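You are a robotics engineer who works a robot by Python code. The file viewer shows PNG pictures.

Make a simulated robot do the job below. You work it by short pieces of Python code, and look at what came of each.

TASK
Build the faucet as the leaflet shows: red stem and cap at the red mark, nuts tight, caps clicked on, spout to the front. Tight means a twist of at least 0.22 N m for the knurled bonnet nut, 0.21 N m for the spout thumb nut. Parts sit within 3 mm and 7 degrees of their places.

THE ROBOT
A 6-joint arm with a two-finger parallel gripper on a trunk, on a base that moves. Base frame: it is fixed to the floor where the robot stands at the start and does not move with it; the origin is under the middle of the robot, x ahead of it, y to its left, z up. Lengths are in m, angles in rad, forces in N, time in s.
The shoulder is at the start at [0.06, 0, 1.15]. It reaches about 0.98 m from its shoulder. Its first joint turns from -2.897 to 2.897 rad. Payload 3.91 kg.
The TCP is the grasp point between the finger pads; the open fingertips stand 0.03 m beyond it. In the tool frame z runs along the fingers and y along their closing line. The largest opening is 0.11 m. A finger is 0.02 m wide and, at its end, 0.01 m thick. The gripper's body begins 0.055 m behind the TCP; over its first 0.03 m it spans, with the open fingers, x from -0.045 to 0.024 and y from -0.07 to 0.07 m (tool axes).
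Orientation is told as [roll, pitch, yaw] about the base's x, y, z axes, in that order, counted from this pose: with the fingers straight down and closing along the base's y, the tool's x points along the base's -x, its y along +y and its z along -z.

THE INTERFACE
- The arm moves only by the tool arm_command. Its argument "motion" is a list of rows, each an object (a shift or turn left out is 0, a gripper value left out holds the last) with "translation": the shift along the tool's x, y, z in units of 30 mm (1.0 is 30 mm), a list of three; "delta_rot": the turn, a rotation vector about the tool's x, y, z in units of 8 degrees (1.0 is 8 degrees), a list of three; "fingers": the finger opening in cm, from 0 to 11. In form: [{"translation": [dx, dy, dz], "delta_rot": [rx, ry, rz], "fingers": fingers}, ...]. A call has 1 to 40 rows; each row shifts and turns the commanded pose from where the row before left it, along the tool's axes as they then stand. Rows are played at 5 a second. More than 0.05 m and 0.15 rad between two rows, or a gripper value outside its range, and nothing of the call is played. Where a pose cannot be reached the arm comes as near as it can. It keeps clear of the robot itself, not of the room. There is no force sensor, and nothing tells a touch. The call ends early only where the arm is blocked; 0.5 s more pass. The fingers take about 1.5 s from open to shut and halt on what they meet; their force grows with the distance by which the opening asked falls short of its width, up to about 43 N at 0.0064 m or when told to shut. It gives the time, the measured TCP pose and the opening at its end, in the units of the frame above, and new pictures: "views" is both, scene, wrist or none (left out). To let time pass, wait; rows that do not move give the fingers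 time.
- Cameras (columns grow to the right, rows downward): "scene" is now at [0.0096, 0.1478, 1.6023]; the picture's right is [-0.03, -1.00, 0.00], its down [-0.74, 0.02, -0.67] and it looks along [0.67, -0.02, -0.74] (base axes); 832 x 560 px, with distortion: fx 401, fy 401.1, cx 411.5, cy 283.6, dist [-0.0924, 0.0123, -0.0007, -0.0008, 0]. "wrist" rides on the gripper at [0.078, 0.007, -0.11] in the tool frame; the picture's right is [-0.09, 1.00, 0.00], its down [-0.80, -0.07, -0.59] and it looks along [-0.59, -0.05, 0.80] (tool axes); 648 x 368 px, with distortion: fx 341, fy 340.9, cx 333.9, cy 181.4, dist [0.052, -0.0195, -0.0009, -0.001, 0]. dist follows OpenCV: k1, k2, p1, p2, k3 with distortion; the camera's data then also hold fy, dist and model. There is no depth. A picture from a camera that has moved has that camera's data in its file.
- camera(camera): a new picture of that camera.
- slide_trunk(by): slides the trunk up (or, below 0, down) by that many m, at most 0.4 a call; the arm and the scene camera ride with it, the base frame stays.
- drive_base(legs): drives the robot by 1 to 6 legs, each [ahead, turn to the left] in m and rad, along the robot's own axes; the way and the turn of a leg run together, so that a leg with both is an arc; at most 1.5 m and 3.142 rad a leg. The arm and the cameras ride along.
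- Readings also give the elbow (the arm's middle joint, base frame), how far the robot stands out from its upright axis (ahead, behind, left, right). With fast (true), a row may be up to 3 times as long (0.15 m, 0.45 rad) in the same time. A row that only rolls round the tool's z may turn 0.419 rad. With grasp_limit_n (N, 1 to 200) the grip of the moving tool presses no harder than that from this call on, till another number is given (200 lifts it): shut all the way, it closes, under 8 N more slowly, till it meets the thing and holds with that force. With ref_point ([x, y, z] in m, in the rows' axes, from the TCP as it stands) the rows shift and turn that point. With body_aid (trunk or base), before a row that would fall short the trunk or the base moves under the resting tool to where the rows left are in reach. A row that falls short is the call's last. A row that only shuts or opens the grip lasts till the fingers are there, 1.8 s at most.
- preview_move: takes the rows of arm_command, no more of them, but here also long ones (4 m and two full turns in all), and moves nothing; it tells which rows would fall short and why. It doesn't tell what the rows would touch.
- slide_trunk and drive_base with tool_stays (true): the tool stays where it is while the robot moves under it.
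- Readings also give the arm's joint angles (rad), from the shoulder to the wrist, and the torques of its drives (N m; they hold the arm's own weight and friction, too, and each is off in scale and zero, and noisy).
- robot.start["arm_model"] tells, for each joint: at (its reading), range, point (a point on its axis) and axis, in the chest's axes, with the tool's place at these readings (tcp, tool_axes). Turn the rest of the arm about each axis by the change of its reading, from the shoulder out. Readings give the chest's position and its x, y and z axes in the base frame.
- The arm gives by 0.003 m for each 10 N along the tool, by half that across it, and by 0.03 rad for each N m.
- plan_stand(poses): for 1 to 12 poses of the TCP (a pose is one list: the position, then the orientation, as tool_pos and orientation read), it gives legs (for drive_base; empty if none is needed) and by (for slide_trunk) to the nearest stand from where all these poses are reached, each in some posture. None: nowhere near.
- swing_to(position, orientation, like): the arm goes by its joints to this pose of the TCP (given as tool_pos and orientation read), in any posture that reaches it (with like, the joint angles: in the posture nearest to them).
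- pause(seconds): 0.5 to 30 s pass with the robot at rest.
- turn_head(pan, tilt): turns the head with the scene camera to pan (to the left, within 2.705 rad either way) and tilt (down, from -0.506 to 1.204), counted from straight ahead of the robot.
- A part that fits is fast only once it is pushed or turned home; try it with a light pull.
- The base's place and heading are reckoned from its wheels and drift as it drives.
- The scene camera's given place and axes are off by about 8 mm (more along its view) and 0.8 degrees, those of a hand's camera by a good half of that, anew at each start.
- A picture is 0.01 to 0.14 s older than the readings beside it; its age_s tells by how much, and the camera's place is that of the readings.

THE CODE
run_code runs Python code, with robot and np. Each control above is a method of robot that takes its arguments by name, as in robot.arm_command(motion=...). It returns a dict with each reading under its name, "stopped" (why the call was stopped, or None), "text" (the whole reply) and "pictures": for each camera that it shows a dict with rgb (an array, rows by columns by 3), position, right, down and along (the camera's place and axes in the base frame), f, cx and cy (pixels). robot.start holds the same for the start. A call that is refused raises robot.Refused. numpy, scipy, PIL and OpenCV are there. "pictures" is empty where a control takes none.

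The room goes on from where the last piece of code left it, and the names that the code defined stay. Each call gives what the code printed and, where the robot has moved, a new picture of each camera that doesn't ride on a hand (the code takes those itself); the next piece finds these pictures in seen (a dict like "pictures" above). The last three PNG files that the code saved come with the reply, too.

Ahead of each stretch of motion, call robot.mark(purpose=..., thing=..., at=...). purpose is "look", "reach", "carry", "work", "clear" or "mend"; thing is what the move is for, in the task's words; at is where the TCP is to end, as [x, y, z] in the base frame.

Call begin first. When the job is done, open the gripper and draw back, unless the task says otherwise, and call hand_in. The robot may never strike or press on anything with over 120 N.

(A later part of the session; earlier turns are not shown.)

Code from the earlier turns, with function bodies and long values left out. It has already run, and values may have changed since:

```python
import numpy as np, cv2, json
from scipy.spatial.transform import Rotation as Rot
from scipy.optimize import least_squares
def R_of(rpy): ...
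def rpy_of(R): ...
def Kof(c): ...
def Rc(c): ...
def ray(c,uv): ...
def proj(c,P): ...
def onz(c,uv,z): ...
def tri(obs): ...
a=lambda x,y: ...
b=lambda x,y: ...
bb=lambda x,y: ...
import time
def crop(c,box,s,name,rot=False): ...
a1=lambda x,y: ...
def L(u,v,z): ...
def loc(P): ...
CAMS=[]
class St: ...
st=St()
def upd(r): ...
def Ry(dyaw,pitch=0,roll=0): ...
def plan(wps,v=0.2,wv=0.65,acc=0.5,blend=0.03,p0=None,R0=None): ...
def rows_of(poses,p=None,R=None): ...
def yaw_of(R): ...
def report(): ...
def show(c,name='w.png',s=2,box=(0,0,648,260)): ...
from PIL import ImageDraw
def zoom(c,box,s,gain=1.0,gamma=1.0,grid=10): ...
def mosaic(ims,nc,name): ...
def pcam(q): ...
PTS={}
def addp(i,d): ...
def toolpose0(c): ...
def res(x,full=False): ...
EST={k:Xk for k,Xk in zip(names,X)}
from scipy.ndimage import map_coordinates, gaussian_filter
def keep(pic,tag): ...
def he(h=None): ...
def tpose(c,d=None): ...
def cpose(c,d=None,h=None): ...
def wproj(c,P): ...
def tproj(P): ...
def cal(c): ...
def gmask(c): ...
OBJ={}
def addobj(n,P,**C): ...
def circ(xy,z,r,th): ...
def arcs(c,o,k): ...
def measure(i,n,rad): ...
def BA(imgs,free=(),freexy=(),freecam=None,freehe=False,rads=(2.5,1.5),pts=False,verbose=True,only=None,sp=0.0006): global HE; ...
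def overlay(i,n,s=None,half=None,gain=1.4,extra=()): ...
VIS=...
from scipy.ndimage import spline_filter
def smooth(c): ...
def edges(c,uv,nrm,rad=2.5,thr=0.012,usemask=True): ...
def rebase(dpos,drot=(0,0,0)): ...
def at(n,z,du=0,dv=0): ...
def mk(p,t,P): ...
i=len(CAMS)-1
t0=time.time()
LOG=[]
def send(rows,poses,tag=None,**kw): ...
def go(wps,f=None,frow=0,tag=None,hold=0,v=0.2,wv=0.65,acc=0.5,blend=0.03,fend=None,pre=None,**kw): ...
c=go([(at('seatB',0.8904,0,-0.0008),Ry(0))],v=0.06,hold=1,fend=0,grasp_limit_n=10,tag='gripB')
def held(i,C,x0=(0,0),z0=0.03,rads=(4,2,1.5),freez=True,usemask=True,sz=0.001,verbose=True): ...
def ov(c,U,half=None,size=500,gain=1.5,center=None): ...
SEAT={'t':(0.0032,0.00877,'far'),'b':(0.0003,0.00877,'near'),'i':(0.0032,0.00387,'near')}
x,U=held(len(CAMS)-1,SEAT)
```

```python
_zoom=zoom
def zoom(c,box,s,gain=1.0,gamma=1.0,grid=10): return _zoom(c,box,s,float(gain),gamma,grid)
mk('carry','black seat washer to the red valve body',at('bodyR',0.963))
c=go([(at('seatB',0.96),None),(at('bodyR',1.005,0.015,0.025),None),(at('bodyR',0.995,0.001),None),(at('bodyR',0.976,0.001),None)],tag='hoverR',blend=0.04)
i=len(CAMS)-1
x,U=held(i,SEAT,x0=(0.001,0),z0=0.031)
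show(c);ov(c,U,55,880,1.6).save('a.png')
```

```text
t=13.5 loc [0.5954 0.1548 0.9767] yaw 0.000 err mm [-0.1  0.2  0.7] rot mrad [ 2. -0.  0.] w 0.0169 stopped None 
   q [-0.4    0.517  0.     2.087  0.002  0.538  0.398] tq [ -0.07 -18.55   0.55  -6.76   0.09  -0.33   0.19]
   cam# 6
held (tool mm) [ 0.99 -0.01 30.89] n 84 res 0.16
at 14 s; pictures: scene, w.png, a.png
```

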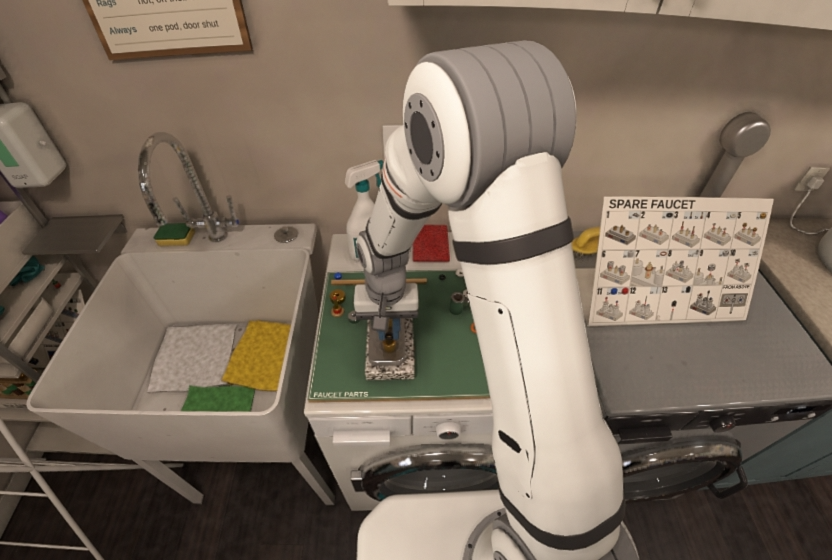

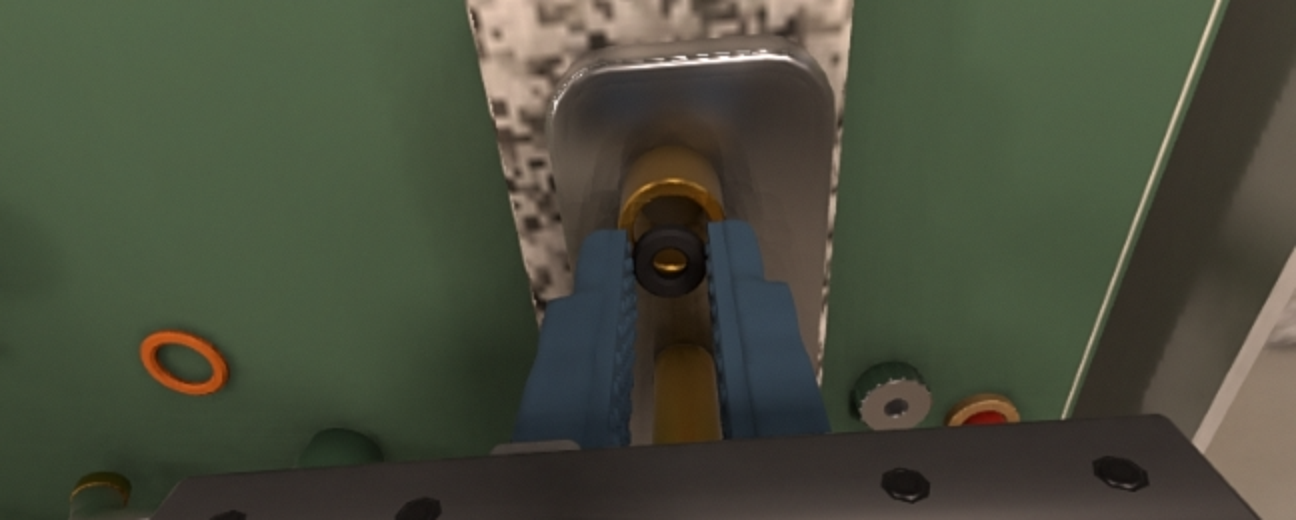

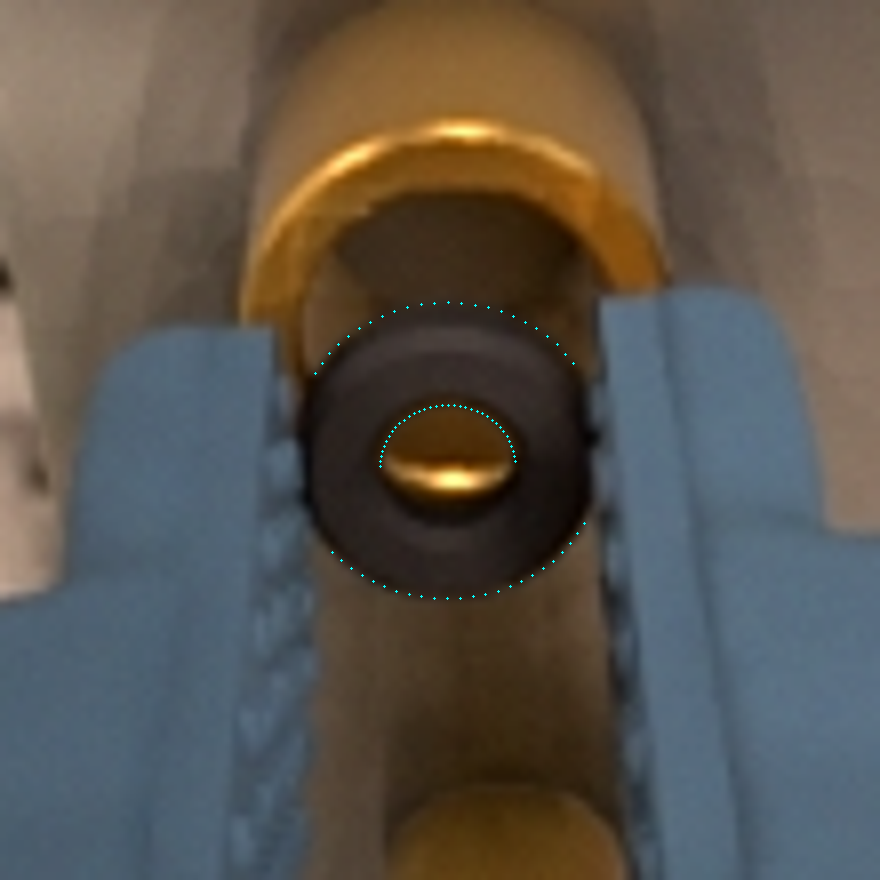

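```python
def maskheld(i,U):
    m=gmask(CAMS[i]).copy(); cv2.fillConvexPoly(m,cv2.convexHull(np.round(U).astype(np.int32)),1); CAMS[i]['mask']=np.maximum(gmask(CAMS[i]),cv2.dilate(m,np.ones((3,3),np.uint8)))
maskheld(6,U)
VIS[5]=['thumb'];VIS[6]=['bodyR','oring','thumb']
BA([5,6],rads=(3,1.5))
BA(range(7),free=list(OBJ),freehe=True,pts=True,rads=(1.5,))
def offs(i,n,xt):
    "world offset (local axes, mm) from the held point xt (tool frame) to the axis of n, and the point's height"
    p,R=tpose(CAMS[i]);P=p+R@np.asarray(xt);d=loc(np.r_[OBJ[n]['xy'],P[2]]-P);print('to',n,'need mm',np.round(d[:2]*1000,2),'point z %.4f'%P[2]);return d,P[2]
x,U=held(6,SEAT,x0=(0.001,0),z0=0.031,usemask=False,rads=(1.5,))
offs(6,'bodyR',x)
mosaic([overlay(6,n,450) for n in VIS[6]],3,'a.png')
```

```text
edge med px 0.19 n=154
 img 5 gripB tcp [0.691  0.3009 0.8921] dp [0.81 0.52 0.27] [-0.  -0.1  0.2] true-cmd [0.48 1.02 1.73] [ 1.1 -0.6 -0.4]
 img 6 hoverR tcp [0.596  0.1537 0.9753] dp [-0.33 -0.88 -0.02] [ 0.   0.4 -0.7] true-cmd [ 0.53 -0.88 -0.69] [ 1.4  0.8 -1.1]
edge med px 0.14 n=822
HE [-2.2271 -1.6507 -1.6221  0.6849  6.3503  0.5223 -0.6071  0.5991] sd [0.3844 0.2989 0.5054 2.098  1.7243 1.1086 0.0663 0.1368]
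 img 0 afterdrive tcp [ 0.547  -0.0704  1.2484] dp [0.05 0.02 0.05] [ 0.4 -0.1 -0.2] 
 img 1 way1 tcp [0.5578 0.0712 1.121 ] dp [0.21 0.82 0.33] [ 0.1 -0.3  0.3] true-cmd [-2.18  1.25  0.99] [-1.6  1.  -2.7]
 img 2 way2 tcp [0.5942 0.1961 1.0466] dp [-0.4  -0.67 -0.78] [-0.1  0.4  0.3] true-cmd [-0.83  1.05  1.63] [-1.8  1.6 -3.2]
 img 3 way3 tcp [0.6633 0.2961 0.9871] dp [ 0.32 -0.33  0.29] [-0.3 -0.2  0. ] true-cmd [-1.66  1.08  2.06] [-2.8  2.3 -2.5]
 img 4 hoverB tcp [0.6903 0.3021 0.9031] dp [-0.36  0.47 -0.07] [ 0.1  0.  -0. ] true-cmd [-0.22  0.86  0.12] [ 3.9 -6.5  6.8]
 img 5 gripB tcp [0.6908 0.3008 0.8921] dp [0.6  0.38 0.21] [-0.  -0.1  0.1] true-cmd [0.28 0.88 1.68] [ 1.1 -0.6 -0.5]
 img 6 hoverR tcp [0.5959 0.1539 0.9753] dp [-0.42 -0.68 -0.08] [-0.1  0.3 -0.5] true-cmd [ 0.44 -0.69 -0.74] [ 1.2  0.7 -0.9]
  bodyR [0.5943 0.1548] sd [0.44 0.32] {'o': (0.9316, 13.26), 'i': (0.9316, 9.6)}
  bodyB [0.7144 0.153 ] sd [0.58 0.37] {'o': (0.9317, 12.97), 'i': (0.9317, 9.57)}
  guide [0.6549 0.1878] sd [0.49 0.35] {'o': (0.9293, 6.51), 'i': (0.9293, 3.81)}
  seatB [0.6901 0.3007] sd [0.6  0.38] {'t': (0.8639, 8.74), 'b': (0.861, 8.76), 'it': (0.8639, 3.84)}
  nutB [0.7698 0.2816] sd [0.98 0.46] {'t': (0.8766, 18.04)}
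  thumb [0.708  0.2376] sd [0.61 0.37] {'t': (0.8732, 13.97)}
  oring [ 0.6683 -0.0454] sd [0.68 0.55] {'o': (0.8627, 15.43), 'i': (0.8627, 10.37)}
held (tool mm) [ 0.9  -0.05 31.08] n 108 res 0.19
to bodyR need mm [-0.7  0.9] point z 0.9442
at 14 s; pictures: a.png
```

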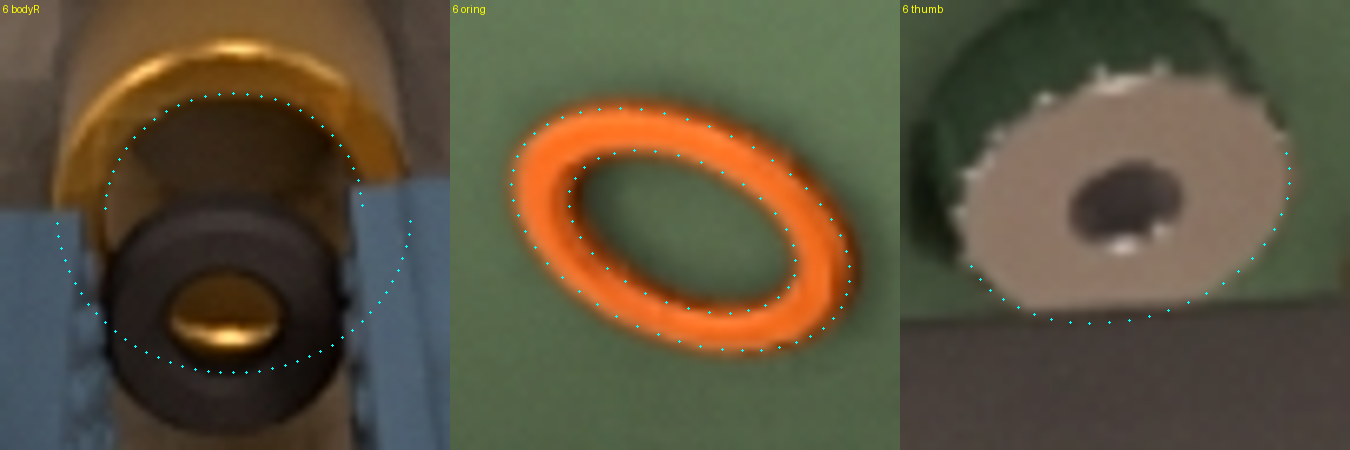

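```python
def rel(du,dv,dz): return st.cp+L(du,dv,dz)
c=go([(rel(-0.0007,0.0009,-0.004),None),(rel(-0.0007,0.0009,-0.0117),None)],v=0.04,tag='overR')
i=len(CAMS)-1
x,U=held(i,SEAT,x0=(0.001,0),z0=0.031,rads=(1.5,));maskheld(i,U)
VIS[i]=['bodyR','oring','thumb'];BA([i],rads=(3,1.5));offs(i,'bodyR',x)
mosaic([ov(c,U[:1],40,720,1.8,center=U.mean(0)),overlay(i,'bodyR',720)],2,'a.png')
```

```text
t=14.5 loc [0.5952 0.1546 0.964 ] yaw 0.000 err mm [ 0.4 -0.9 -0.3] rot mrad [ 2.  2. -0.] w 0.0169 stopped None 
   q [-0.403  0.541  0.     2.089  0.     0.513  0.403] tq [ -0.23 -18.29   0.61  -5.56   0.18  -0.24   0.22]
   cam# 7
held (tool mm) [ 1.05 -0.04 30.86] n 82 res 0.15
edge med px 0.21 n=117
 img 7 overR tcp [0.5955 0.1552 0.9642] dp [ 0.34 -0.31  0.24] [ 0.1  0.3 -0.6] true-cmd [ 0.75 -0.28 -0.1 ] [ 0.5  2.5 -0.8]
to bodyR need mm [-0.1  -0.39] point z 0.9333
at 14 s; pictures: scene, a.png
```

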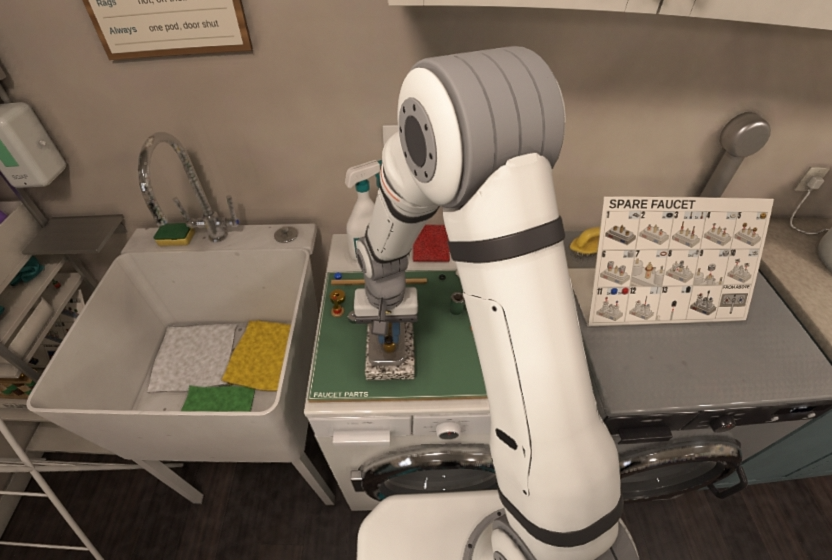

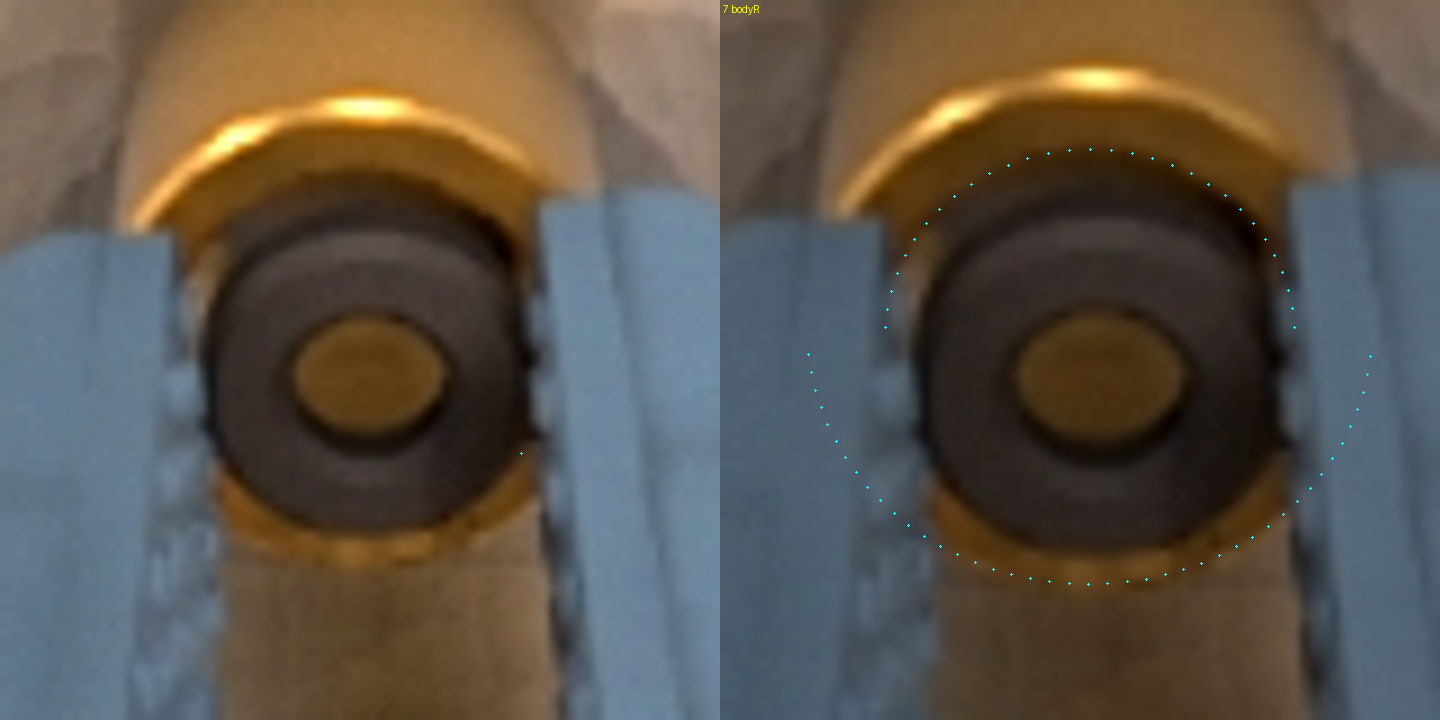

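```python
c=go([(rel(-0.0001,-0.0003,-0.0013),None)],v=0.03,hold=2,fend=2.6,tag='dropR')
zoom(c,(284,70,384,170),8,1.8).save('a.png')
```

```text
t=15.5 loc [0.5947 0.1544 0.964 ] yaw 0.000 err mm [ 0.  -0.8  1. ] rot mrad [ 2. -0.  0.] w 0.0255 stopped None 
   q [-0.403  0.541  0.     2.089 -0.002  0.511  0.403] tq [ -0.3  -15.56   0.56  -5.43   0.34  -0.35   0.17]
   cam# 8
at 16 s; pictures: scene, a.png
```

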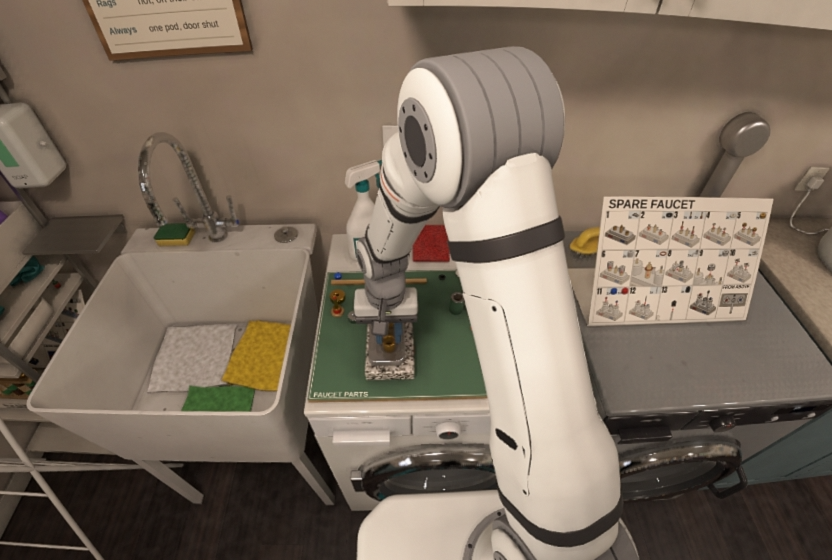

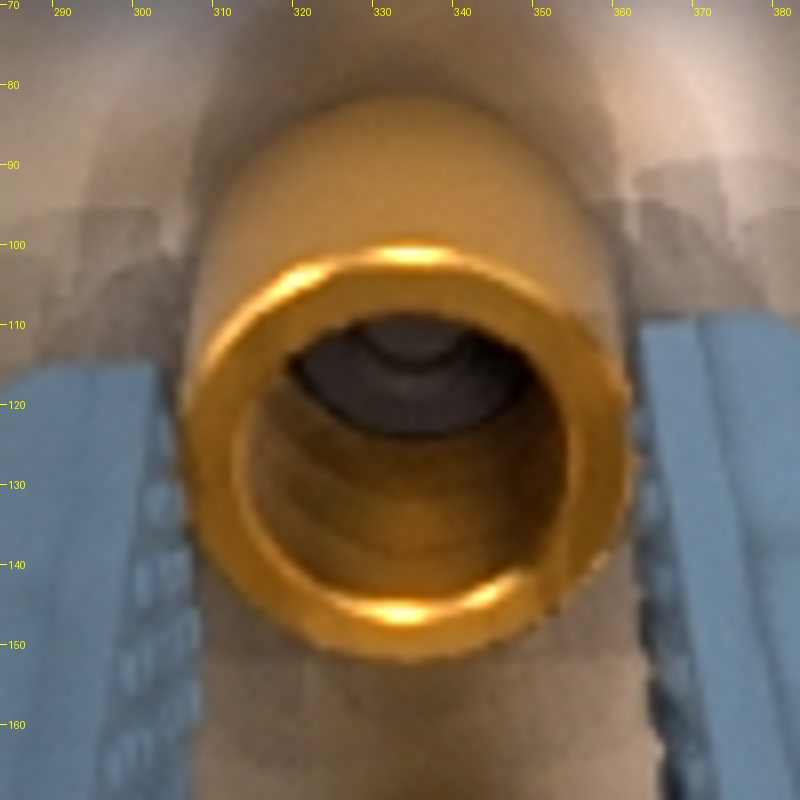

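```python
VIS[8]=['bodyR','oring','thumb'];BA([7,8],rads=(2,1.5))
def findz(c,xy,r,arc,zs,show=True):
    "edge strength along a circle on the axis xy, by height"
    A=smooth(c);p,_=cpose(c);d=np.arctan2(*(xy-p[:2])[::-1]);th=d+(np.linspace(-arc,arc,25) if arc>0 else np.pi+np.linspace(arc,-arc,25));S=[]
    for z in zs:
        u1=wproj(c,circ(xy,z,r+0.00025,th));u0=wproj(c,circ(xy,z,r-0.00025,th))
        S.append(np.linalg.norm(np.stack([(map_coordinates(A[k],u1[:,::-1].T,order=3,prefilter=False,mode='nearest')-map_coordinates(A[k],u0[:,::-1].T,order=3,prefilter=False,mode='nearest')).mean() for k in range(3)])))
    S=np.array(S);pk=[j for j in range(1,len(S)-1) if S[j]>=S[j-1] and S[j]>=S[j+1]];pk.sort(key=lambda j:-S[j])
    if show: print([(round(float(zs[j]),4),round(float(S[j]),3)) for j in pk[:5]])
zs=np.arange(0.895,0.93,0.0001)
findz(CAMS[8],OBJ['bodyR']['xy'],0.0087,0.7,zs);findz(CAMS[8],OBJ['bodyR']['xy'],0.0038,0.7,zs)
findz(CAMS[2],OBJ['bodyR']['xy'],0.0095,0.9,zs)
print('deck');findz(CAMS[8],OBJ['bodyR']['xy'],0.013,-0.9,zs)
C0=cal(CAMS[0])
for n,uv,z in [('seatA',(796,348),0.863),('whA',(741,363),0.863),('whB',(728,298),0.863),('rodbase',(709,349),0.882),('dowel1',(845,337),0.87),('hB',(522,344),0.882),('knob',(533,13),0.878)]: EST[n]=onz(C0,b(*uv),z);print(n,loc(EST[n]))
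for z in (0.94,0.95,0.96,0.97): print(loc(onz(C0,b(713,412),z)))
zoom(CAMS[0],(280,100,440,220),8,1.3).save('a.png')
```

```text
edge med px 0.20 n=262
 img 7 overR tcp [0.5955 0.1552 0.9642] dp [ 0.35 -0.3   0.24] [ 0.1  0.3 -0.6] true-cmd [ 0.76 -0.27 -0.09] [ 0.5  2.5 -0.8]
 img 8 dropR tcp [0.5949 0.1549 0.9641] dp [ 0.18 -0.36  0.16] [ 0.3  0.2 -0.2] true-cmd [ 0.26 -0.26  1.13] [ 0.8  0.7 -0.3]
[(0.898, 0.044), (0.9014, 0.035), (0.9116, 0.033), (0.9098, 0.032), (0.919, 0.024)]
[(0.9023, 0.069), (0.9119, 0.06), (0.9199, 0.056), (0.9217, 0.047), (0.9089, 0.044)]
[(0.9103, 0.027), (0.9224, 0.011), (0.9056, 0.01), (0.8983, 0.003), (0.9166, 0.002)]
deck
[(0.9077, 0.028), (0.9124, 0.022), (0.9042, 0.019), (0.8965, 0.011)]
seatA [0.8299 0.0205 0.863 ]
whA [ 0.8421 -0.0287  0.863 ]
whB [ 0.7727 -0.038   0.863 ]
rodbase [ 0.8105 -0.0571  0.882 ]
dowel1 [0.8171 0.0612 0.87  ]
hB [ 0.7909 -0.2152  0.882 ]
knob [ 0.5448 -0.1543  0.878 ]
[ 0.8319 -0.058   0.94  ]
[ 0.8233 -0.0582  0.95  ]
[ 0.8148 -0.0584  0.96  ]
[ 0.8062 -0.0585  0.97  ]
at 16 s; pictures: a.png
```

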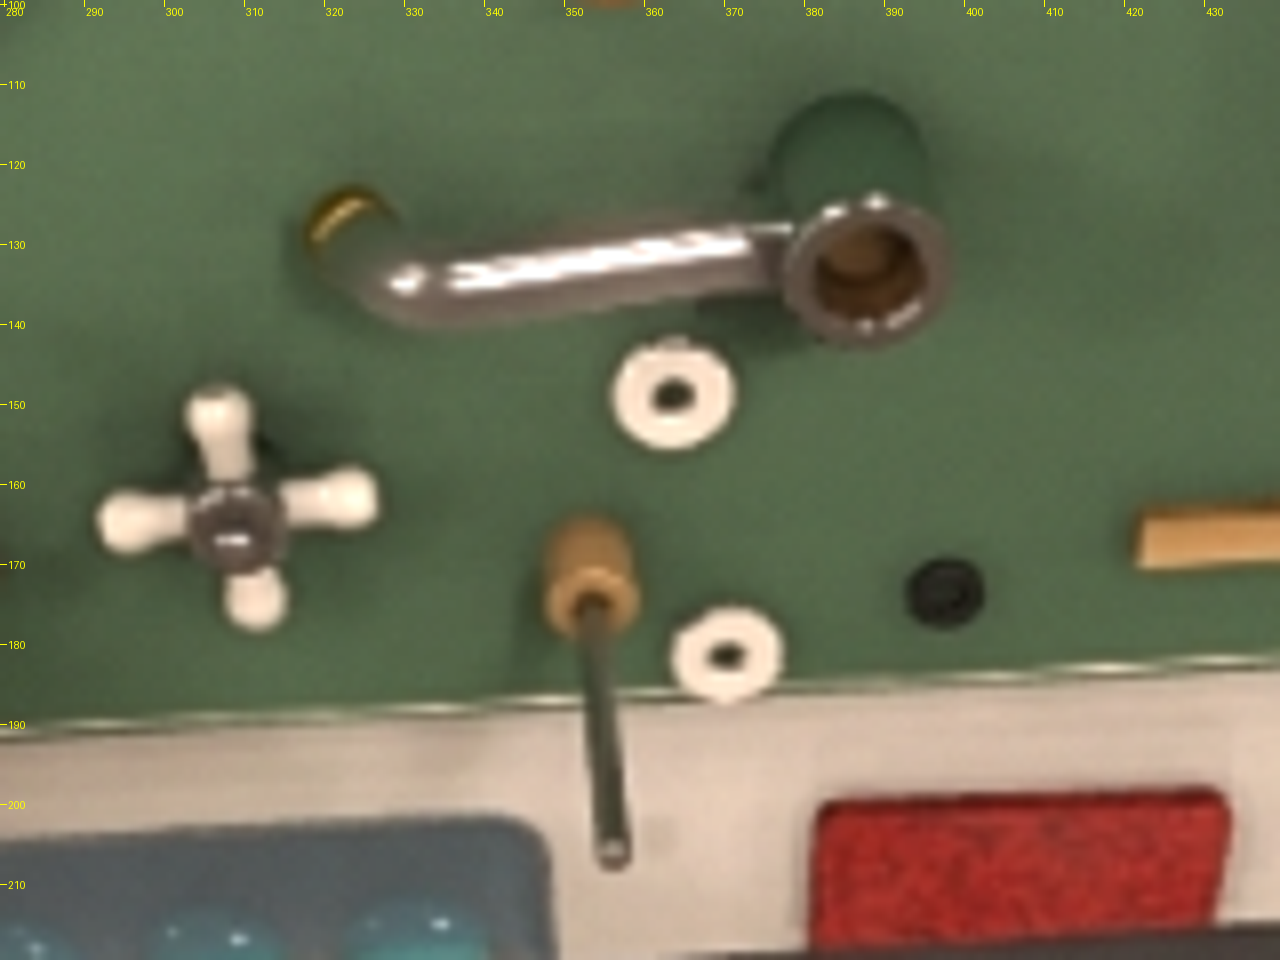

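```python
mk('reach','black seat washer (back)',L(0.83,0.0205,0.891))
c=go([(rel(0,0,0.05),None),(L(0.70,0.07,1.045),Ry(0.25))],f=2.9,tag='wayA1',blend=0.04)
show(c,'w1.png')
c=go([(L(0.80,0.025,1.0),Ry(0.5)),(L(0.825,0.0205,0.965),None)],tag='wayA2')
show(c,'w2.png')
```

```text
t=17.6 loc [0.6993 0.0715 1.0439] yaw 0.250 err mm [-0.7  1.5 -1.1] rot mrad [-0.   4.1 -0. ] w 0.0295 stopped None 
   q [-0.176  0.531  0.     1.798  0.003  0.819 -0.079] tq [  0.05 -19.15   0.67  -8.23   0.08  -0.4    0.23]
   cam# 9
t=19.5 loc [0.8243 0.0192 0.9651] yaw 0.498 err mm [-0.7 -1.3  0.1] rot mrad [ 3.3 -3.9 -2. ] w 0.0295 stopped None 
   q [-0.065  0.89   0.     1.358  0.002  0.892 -0.435] tq [ -0.08 -26.53   0.6   -8.19   0.15  -0.35   0.21]
   cam# 10
at 20 s; pictures: scene, w1.png, w2.png
```

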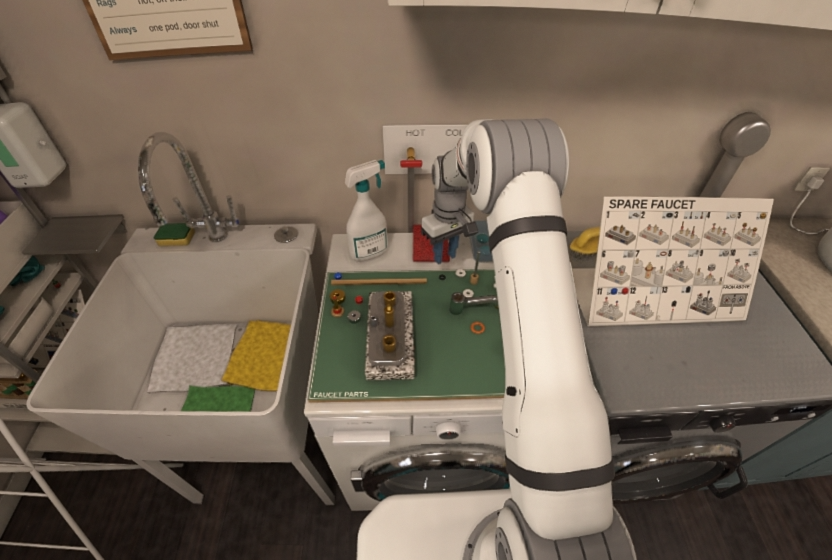

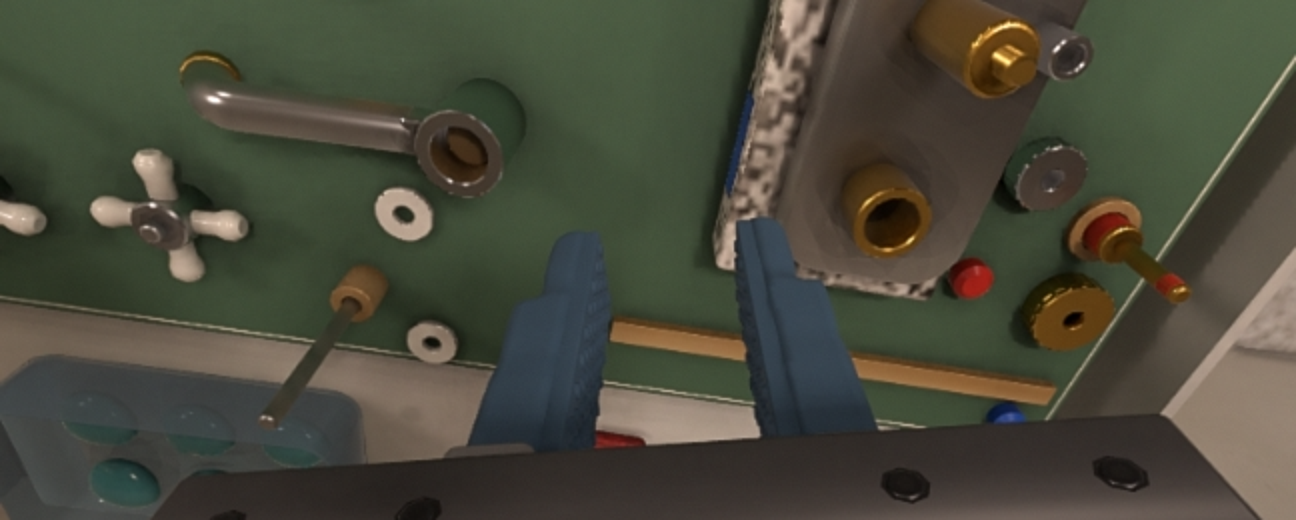

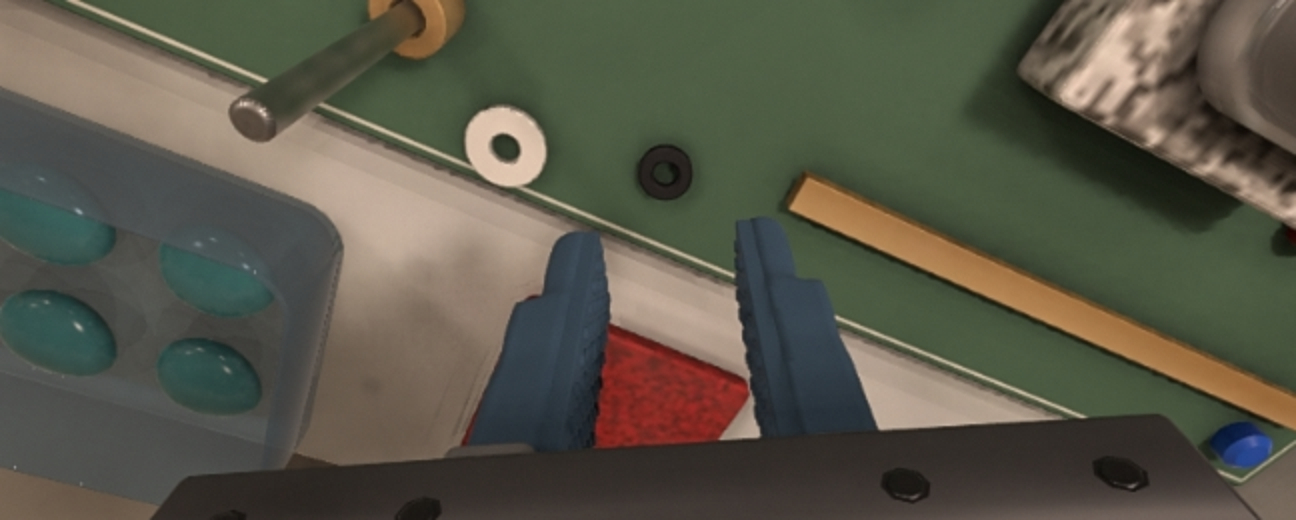

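```python
PTS['rodtop']={0:np.array(b(713,412))};PTS['posttip']={}
addp(9,{'whB':(403,214),'whA':(432,342),'spout':(458,154),'bodyB':(892,221),'guide':(1070,55),'thumb':(1053,180),'nutB':(1075,320),'rstem':(1179,293),'redcap':(973,280),'rodtop':(268,421),'hA':(151,233),'posttip':(1016,70)})
addp(10,{'whA':(505,148),'seatA':(665,173),'rodtop':(252,117),'bluecap':(1241,447)})
addp(0,{'posttip':(1052,188)});addp(2,{'posttip':(562,360)})
PTS['hA']={9:PTS['hA'][9],0:np.array([308.5,167.5])}
for k in ['whA','whB','seatA','rodtop','posttip','hA']:
    EST[k],e=tri([(cal(CAMS[i]),uv) for i,uv in PTS[k].items()]);print(k,loc(EST[k]),e)
addobj('seatA',EST['seatA'],t=(0.8639,0.00875,'far'),b=(0.861,0.00875,'near'),it=(0.8639,0.00385,'near','t'))
for n in['whA','whB']: addobj(n,EST[n],t=(EST[n][2],0.0125,'far'),i=(EST[n][2],0.0045,'near','t'))
addobj('spout',EST['spout'],o=(0.9075,0.015,'far'),i=(0.9075,0.0098,'near','o'))
VIS[9]=['bodyB','guide','thumb','nutB','whA','whB','spout'];VIS[10]=['whA','seatA'];VIS[0]+=['whA','whB','seatA','spout'];VIS[1]+=['spout']
BA([9,10],freexy=['whA','whB','seatA','spout'],rads=(3,))
BA([0,1,2,3,4,6,8,9,10],free=list(OBJ),freehe=True,pts=True,rads=(2,1.5))
for k in EST: print(k,loc(EST[k]),end='; ')
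mosaic([overlay(i,n,300) for i in (9,10) for n in VIS[i]]+[overlay(0,'whA',300)],5,'a.png')
```

```text
whA [ 0.8442 -0.0284  0.8608] [array([0.1, 0.2]), array([ 0.3, -0.2]), array([-0.6, -0.4])]
whB [ 0.7726 -0.038   0.8641] [array([0. , 0.3]), array([ 0.1, -0.2]), array([-0.2, -0.3])]
seatA [0.8311 0.0211 0.8614] [array([ 0.2, -0. ]), array([-0.5, -0.2])]
rodtop [ 0.8135 -0.0584  0.9628] [array([0. , 0.6]), array([ 0.1, -1. ]), array([ 0.3, -0.4])]
posttip [0.6542 0.1535 0.966 ] [array([-2.3, -1.9]), array([1.2, 1.3]), array([-0. , -1.3])]
hA [ 0.7874 -0.1328  0.8865] [array([ 0.2, -0.8]), array([-0. ,  0.4])]
edge med px 0.25 n=298
 img 9 wayA1 tcp [0.6999 0.0703 1.0438] dp [ 0.28 -0.33 -0.45] [ 0.8  0.2 -0.2] true-cmd [-0.11  0.34 -1.19] [1.3 5.1 0.8]
 img 10 wayA2 tcp [0.825  0.0188 0.9648] dp [ 0.57 -0.76  0.11] [-0.2 -0.2  0. ] true-cmd [ 0.01 -1.74 -0.17] [ 2.3 -3.9 -3.2]
  whA [ 0.845  -0.0288] sd [0.41 0.36] {'t': (0.8608, 12.5), 'i': (0.8608, 4.5)}
  whB [ 0.7731 -0.0376] sd [0.35 0.37] {'t': (0.8641, 12.5), 'i': (0.8641, 4.5)}
  seatA [0.8313 0.0204] sd [0.42 0.4 ] {'t': (0.8639, 8.75), 'b': (0.861, 8.75), 'it': (0.8639, 3.85)}
  spout [ 0.7243 -0.0028] sd [0.29 0.33] {'o': (0.9075, 15.0), 'i': (0.9075, 9.8)}
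edge med px 0.15 n=1335
HE [-1.9002 -1.8282 -1.4806 -1.4273  7.549   0.6887 -0.5958  0.6024] sd [0.3465 0.2582 0.4897 1.8098 1.4752 1.0186 0.0657 0.1338]
 img 1 way1 tcp [0.5576 0.0713 1.121 ] dp [0.02 0.91 0.32] [ 0.3 -0.3  0.4] true-cmd [-2.37  1.35  0.98] [-1.4  1.  -2.5]
 img 2 way2 tcp [0.5941 0.1962 1.0466] dp [-0.49 -0.54 -0.77] [-0.2  0.4  0.2] true-cmd [-0.92  1.18  1.64] [-1.9  1.5 -3.3]
 img 3 way3 tcp [0.6633 0.2961 0.9874] dp [ 0.28 -0.34  0.61] [-0.3 -0.2 -0.2] true-cmd [-1.71  1.07  2.37] [-2.7  2.3 -2.7]
 img 4 hoverB tcp [0.6906 0.3021 0.9033] dp [-0.07  0.53  0.11] [ 0.  -0.   0.1] true-cmd [0.08 0.93 0.3 ] [ 3.9 -6.5  6.9]
 img 6 hoverR tcp [0.596  0.1541 0.9753] dp [-0.27 -0.5  -0.08] [-0.2  0.3 -0.4] true-cmd [ 0.59 -0.5  -0.74] [ 1.2  0.6 -0.8]
 img 8 dropR tcp [0.5951 0.1552 0.9642] dp [ 0.34 -0.13  0.21] [ 0.2  0.1 -0.1] true-cmd [ 0.42 -0.02  1.18] [ 0.7  0.6 -0.2]
 img 9 wayA1 tcp [0.6998 0.0705 1.0438] dp [ 0.18 -0.21 -0.47] [ 0.4 -0.6  0.1] true-cmd [-0.2   0.46 -1.2 ] [0.9 4.4 1.1]
 img 10 wayA2 tcp [0.8246 0.0195 0.9645] dp [ 0.18  0.01 -0.24] [-0.2  0.  -0. ] true-cmd [-0.38 -0.97 -0.51] [ 2.3 -3.8 -3.2]
  bodyR [0.5943 0.1551] sd [0.39 0.27] {'o': (0.9321, 13.16), 'i': (0.9321, 9.62)}
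  bodyB [0.7143 0.1533] sd [0.43 0.29] {'o': (0.9322, 13.01), 'i': (0.9322, 9.52)}
  guide [0.6548 0.188 ] sd [0.39 0.29] {'o': (0.93, 6.42), 'i': (0.93, 3.89)}
  seatB [0.6899 0.3008] sd [0.5 0.4] {'t': (0.8651, 8.7), 'b': (0.8622, 8.72), 'it': (0.8651, 3.83)}
  nutB [0.7709 0.2815] sd [0.61 0.46] {'t': (0.8761, 18.01)}
  thumb [0.7081 0.2378] sd [0.48 0.37] {'t': (0.8739, 13.85)}
  oring [ 0.6686 -0.0449] sd [0.54 0.43] {'o': (0.863, 15.43), 'i': (0.863, 10.31)}
  seatA [0.8309 0.0212] sd [0.83 0.6 ] {'t': (0.8634, 8.93), 'b': (0.8615, 8.92), 'it': (0.8634, 3.62)}
  whA [ 0.8427 -0.0275] sd [0.88 0.47] {'t': (0.8651, 12.3), 'i': (0.8651, 4.44)}
  whB [ 0.7736 -0.0374] sd [0.93 0.48] {'t': (0.8641, 12.39), 'i': (0.8641, 4.33)}
  spout [ 0.7239 -0.0023] sd [0.61 0.37] {'o': (0.9084, 15.46), 'i': (0.9084, 10.25)}
oring [ 0.6682 -0.0445  0.863 ]; seatB [0.6899 0.301  0.8635]; whB [ 0.7728 -0.0375  0.8648]; cov1 [ 0.5948 -0.1303  0.9013]; cov2 [ 0.5648 -0.2195  0.9007]; nutA [ 0.6596 -0.1869  0.8745]; nutB [0.7701 0.2816 0.877 ]; bodyR [0.594  0.1553 0.9307]; guide [0.6546 0.188  0.9293]; thumb [0.7079 0.2381 0.8745]; rstem [0.7287 0.2788 0.9209]; bstem [ 0.7209 -0.2216  0.9203]; spout [ 0.7244 -0.0024  0.9064]; hA [ 0.788  -0.1323  0.8869]; redcap [0.7607 0.2292 0.8698]; peg1 [ 0.6263 -0.21    0.8706]; peg2 [ 0.6533 -0.1254  0.8709]; bodyB [0.7139 0.1535 0.9313]; seatA [0.8307 0.0212 0.8633]; whA [ 0.8437 -0.0278  0.8625]; rodbase [ 0.8105 -0.0571  0.882 ]; dowel1 [0.8171 0.0612 0.87  ]; hB [ 0.7909 -0.2152  0.882 ]; knob [ 0.5448 -0.1543  0.878 ]; rodtop [ 0.8131 -0.0578  0.964 ]; posttip [0.6546 0.1539 0.9668];
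at 20 s; pictures: a.png
```

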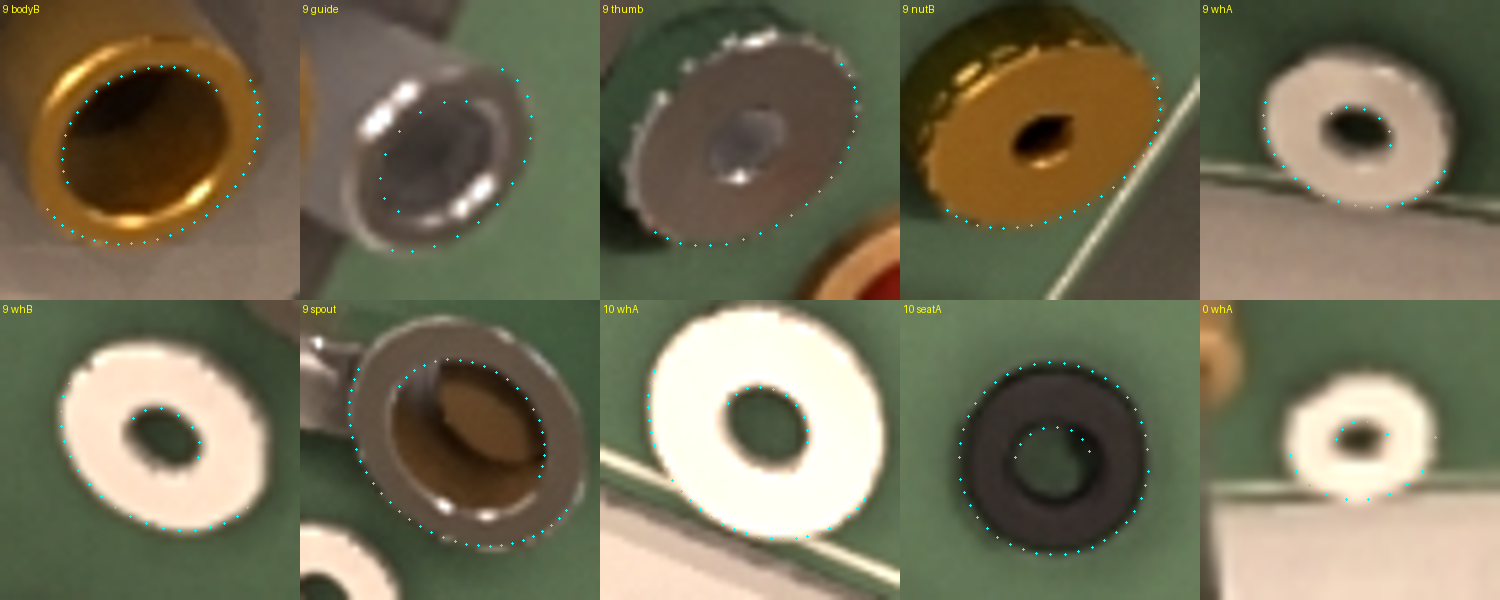

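```python
c=go([(at('seatA',0.935,0,0.0005),Ry(0.5)),(at('seatA',0.8912,0,0.0005),None)],v=0.09,hold=1,fend=0,tag='gripA')
i=len(CAMS)-1
x,U=held(i,SEAT,x0=(0,0),z0=0.031)
VIS[i]=['whA'];BA([i],rads=(3,1.5))
show(c);ov(c,U,45,800,2).save('a.png')
```

```text
t=22.7 loc [0.8324 0.0229 0.8919] yaw 0.502 err mm [1.5 1.2 0.7] rot mrad [ 2.8 -3.   2. ] w 0.0166 stopped None 
   q [-0.068  1.023  0.     1.314  0.002  0.801 -0.436] tq [  1.39 -23.63   0.71  -5.47  -0.13  -0.06   0.14]
   cam# 11
held (tool mm) [ 0.32 -0.06 30.87] n 64 res 0.39
edge med px 0.13 n=55
 img 11 gripA tcp [0.8322 0.0226 0.8918] dp [ 0.05 -0.55  0.03] [-0. -0. -0.] true-cmd [1.24 0.89 0.59] [ 1.7 -3.7  1.2]
at 23 s; pictures: scene, w.png, a.png
```

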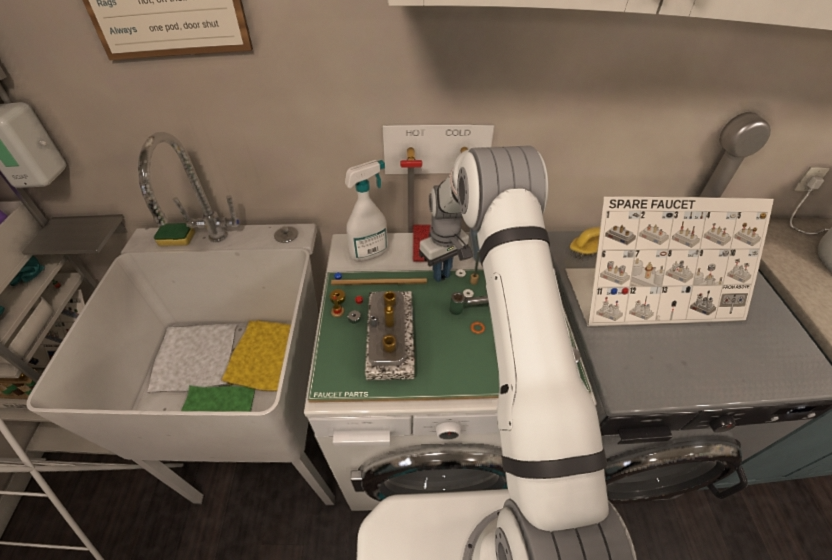

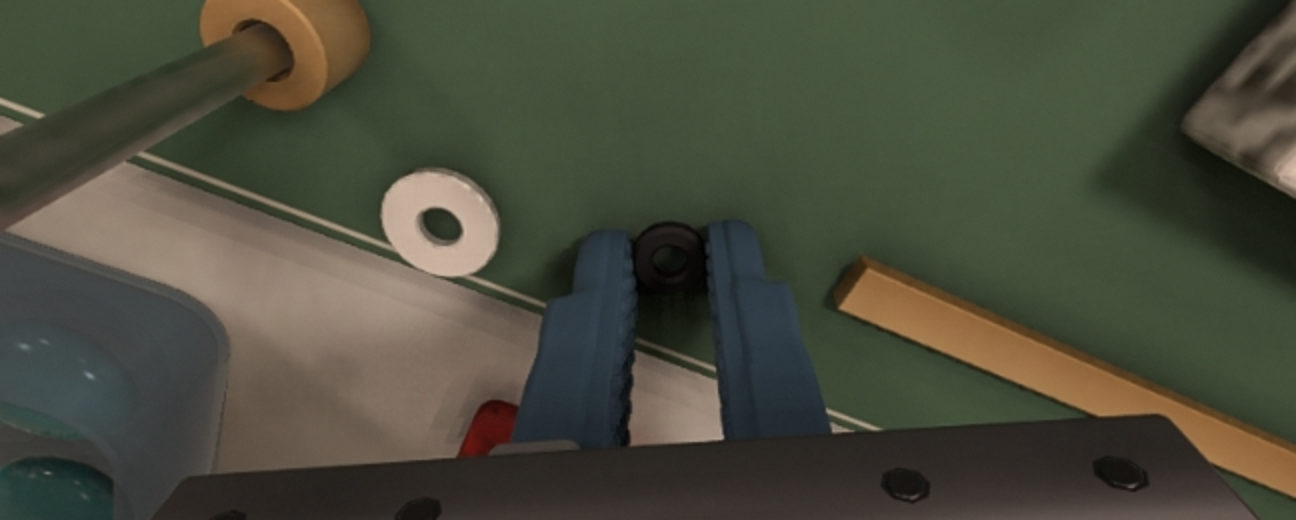

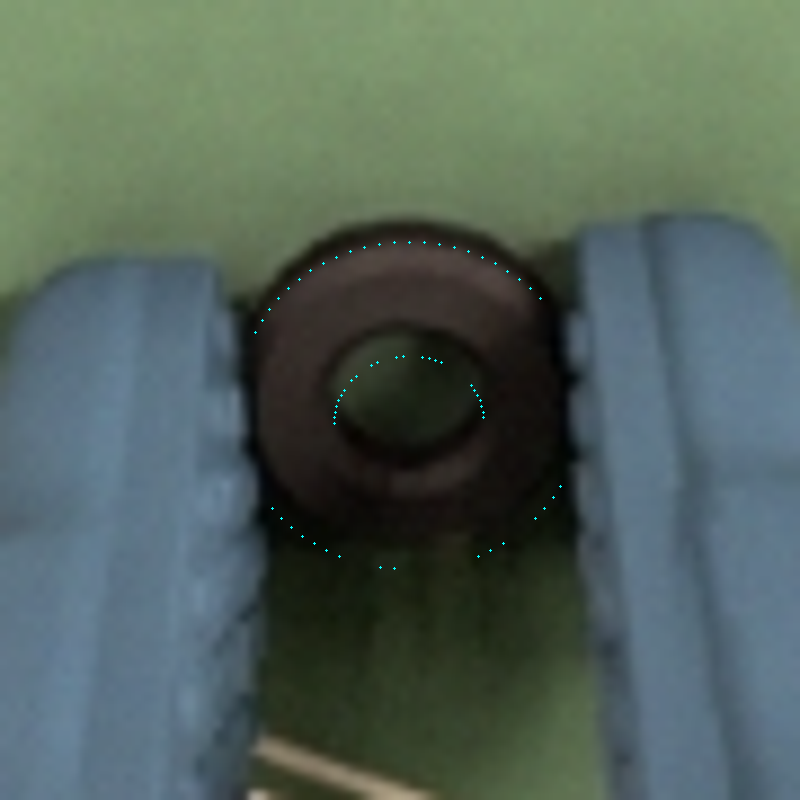

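```python
x,U=held(11,SEAT,x0=(0.0021,0),z0=0.031,rads=(2,1.5))
def tcp_for(n,zb,xt,R,du=0,dv=0): return at(n,zb,du,dv)-R@np.asarray(xt)
Rg=Ry(0.5)
mk('carry','black seat washer to the blue valve body',tcp_for('bodyB',0.9325,x,Rg))
c=go([(rel(0,0,0.075),None),(tcp_for('bodyB',0.975,x,Rg,0.015,-0.02),None),(tcp_for('bodyB',0.962,x,Rg),None),(tcp_for('bodyB',0.941,x,Rg),None)],tag='hoverBl',blend=0.04)
i=len(CAMS)-1
x,U=held(i,SEAT,x0=x[:2],z0=0.031,rads=(2,1.5));maskheld(i,U)
VIS[i]=['bodyB','guide','thumb','nutB','spout'];BA([i],rads=(4,2,1.5));offs(i,'bodyB',x)
show(c);mosaic([ov(c,U,45,720,1.8),overlay(i,'bodyB',720)],2,'a.png')
```

```text
held (tool mm) [ 1.45 -0.02 31.2 ] n 84 res 0.28
t=25.1 loc [0.716  0.1543 0.9708] yaw 0.502 err mm [ 0.5  0.3 -1.4] rot mrad [ 1.8 -1.3  2. ] w 0.0166 stopped None 
   q [-0.319  0.716  0.     1.7    0.     0.724 -0.183] tq [  0.63 -22.77   0.63  -7.6    0.3   -0.31   0.11]
   cam# 12
held (tool mm) [ 1.49 -0.04 31.31] n 82 res 0.17
edge med px 0.32 n=91
 img 12 hoverBl tcp [0.7164 0.1546 0.9707] dp [ 0.74  0.35 -0.22] [-0.4 -0.2 -0.5] true-cmd [ 0.83  0.59 -1.49] [ 0.7 -1.8  1.6]
to bodyB need mm [-0.87 -0.58] point z 0.9394
at 25 s; pictures: scene, w.png, a.png
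```

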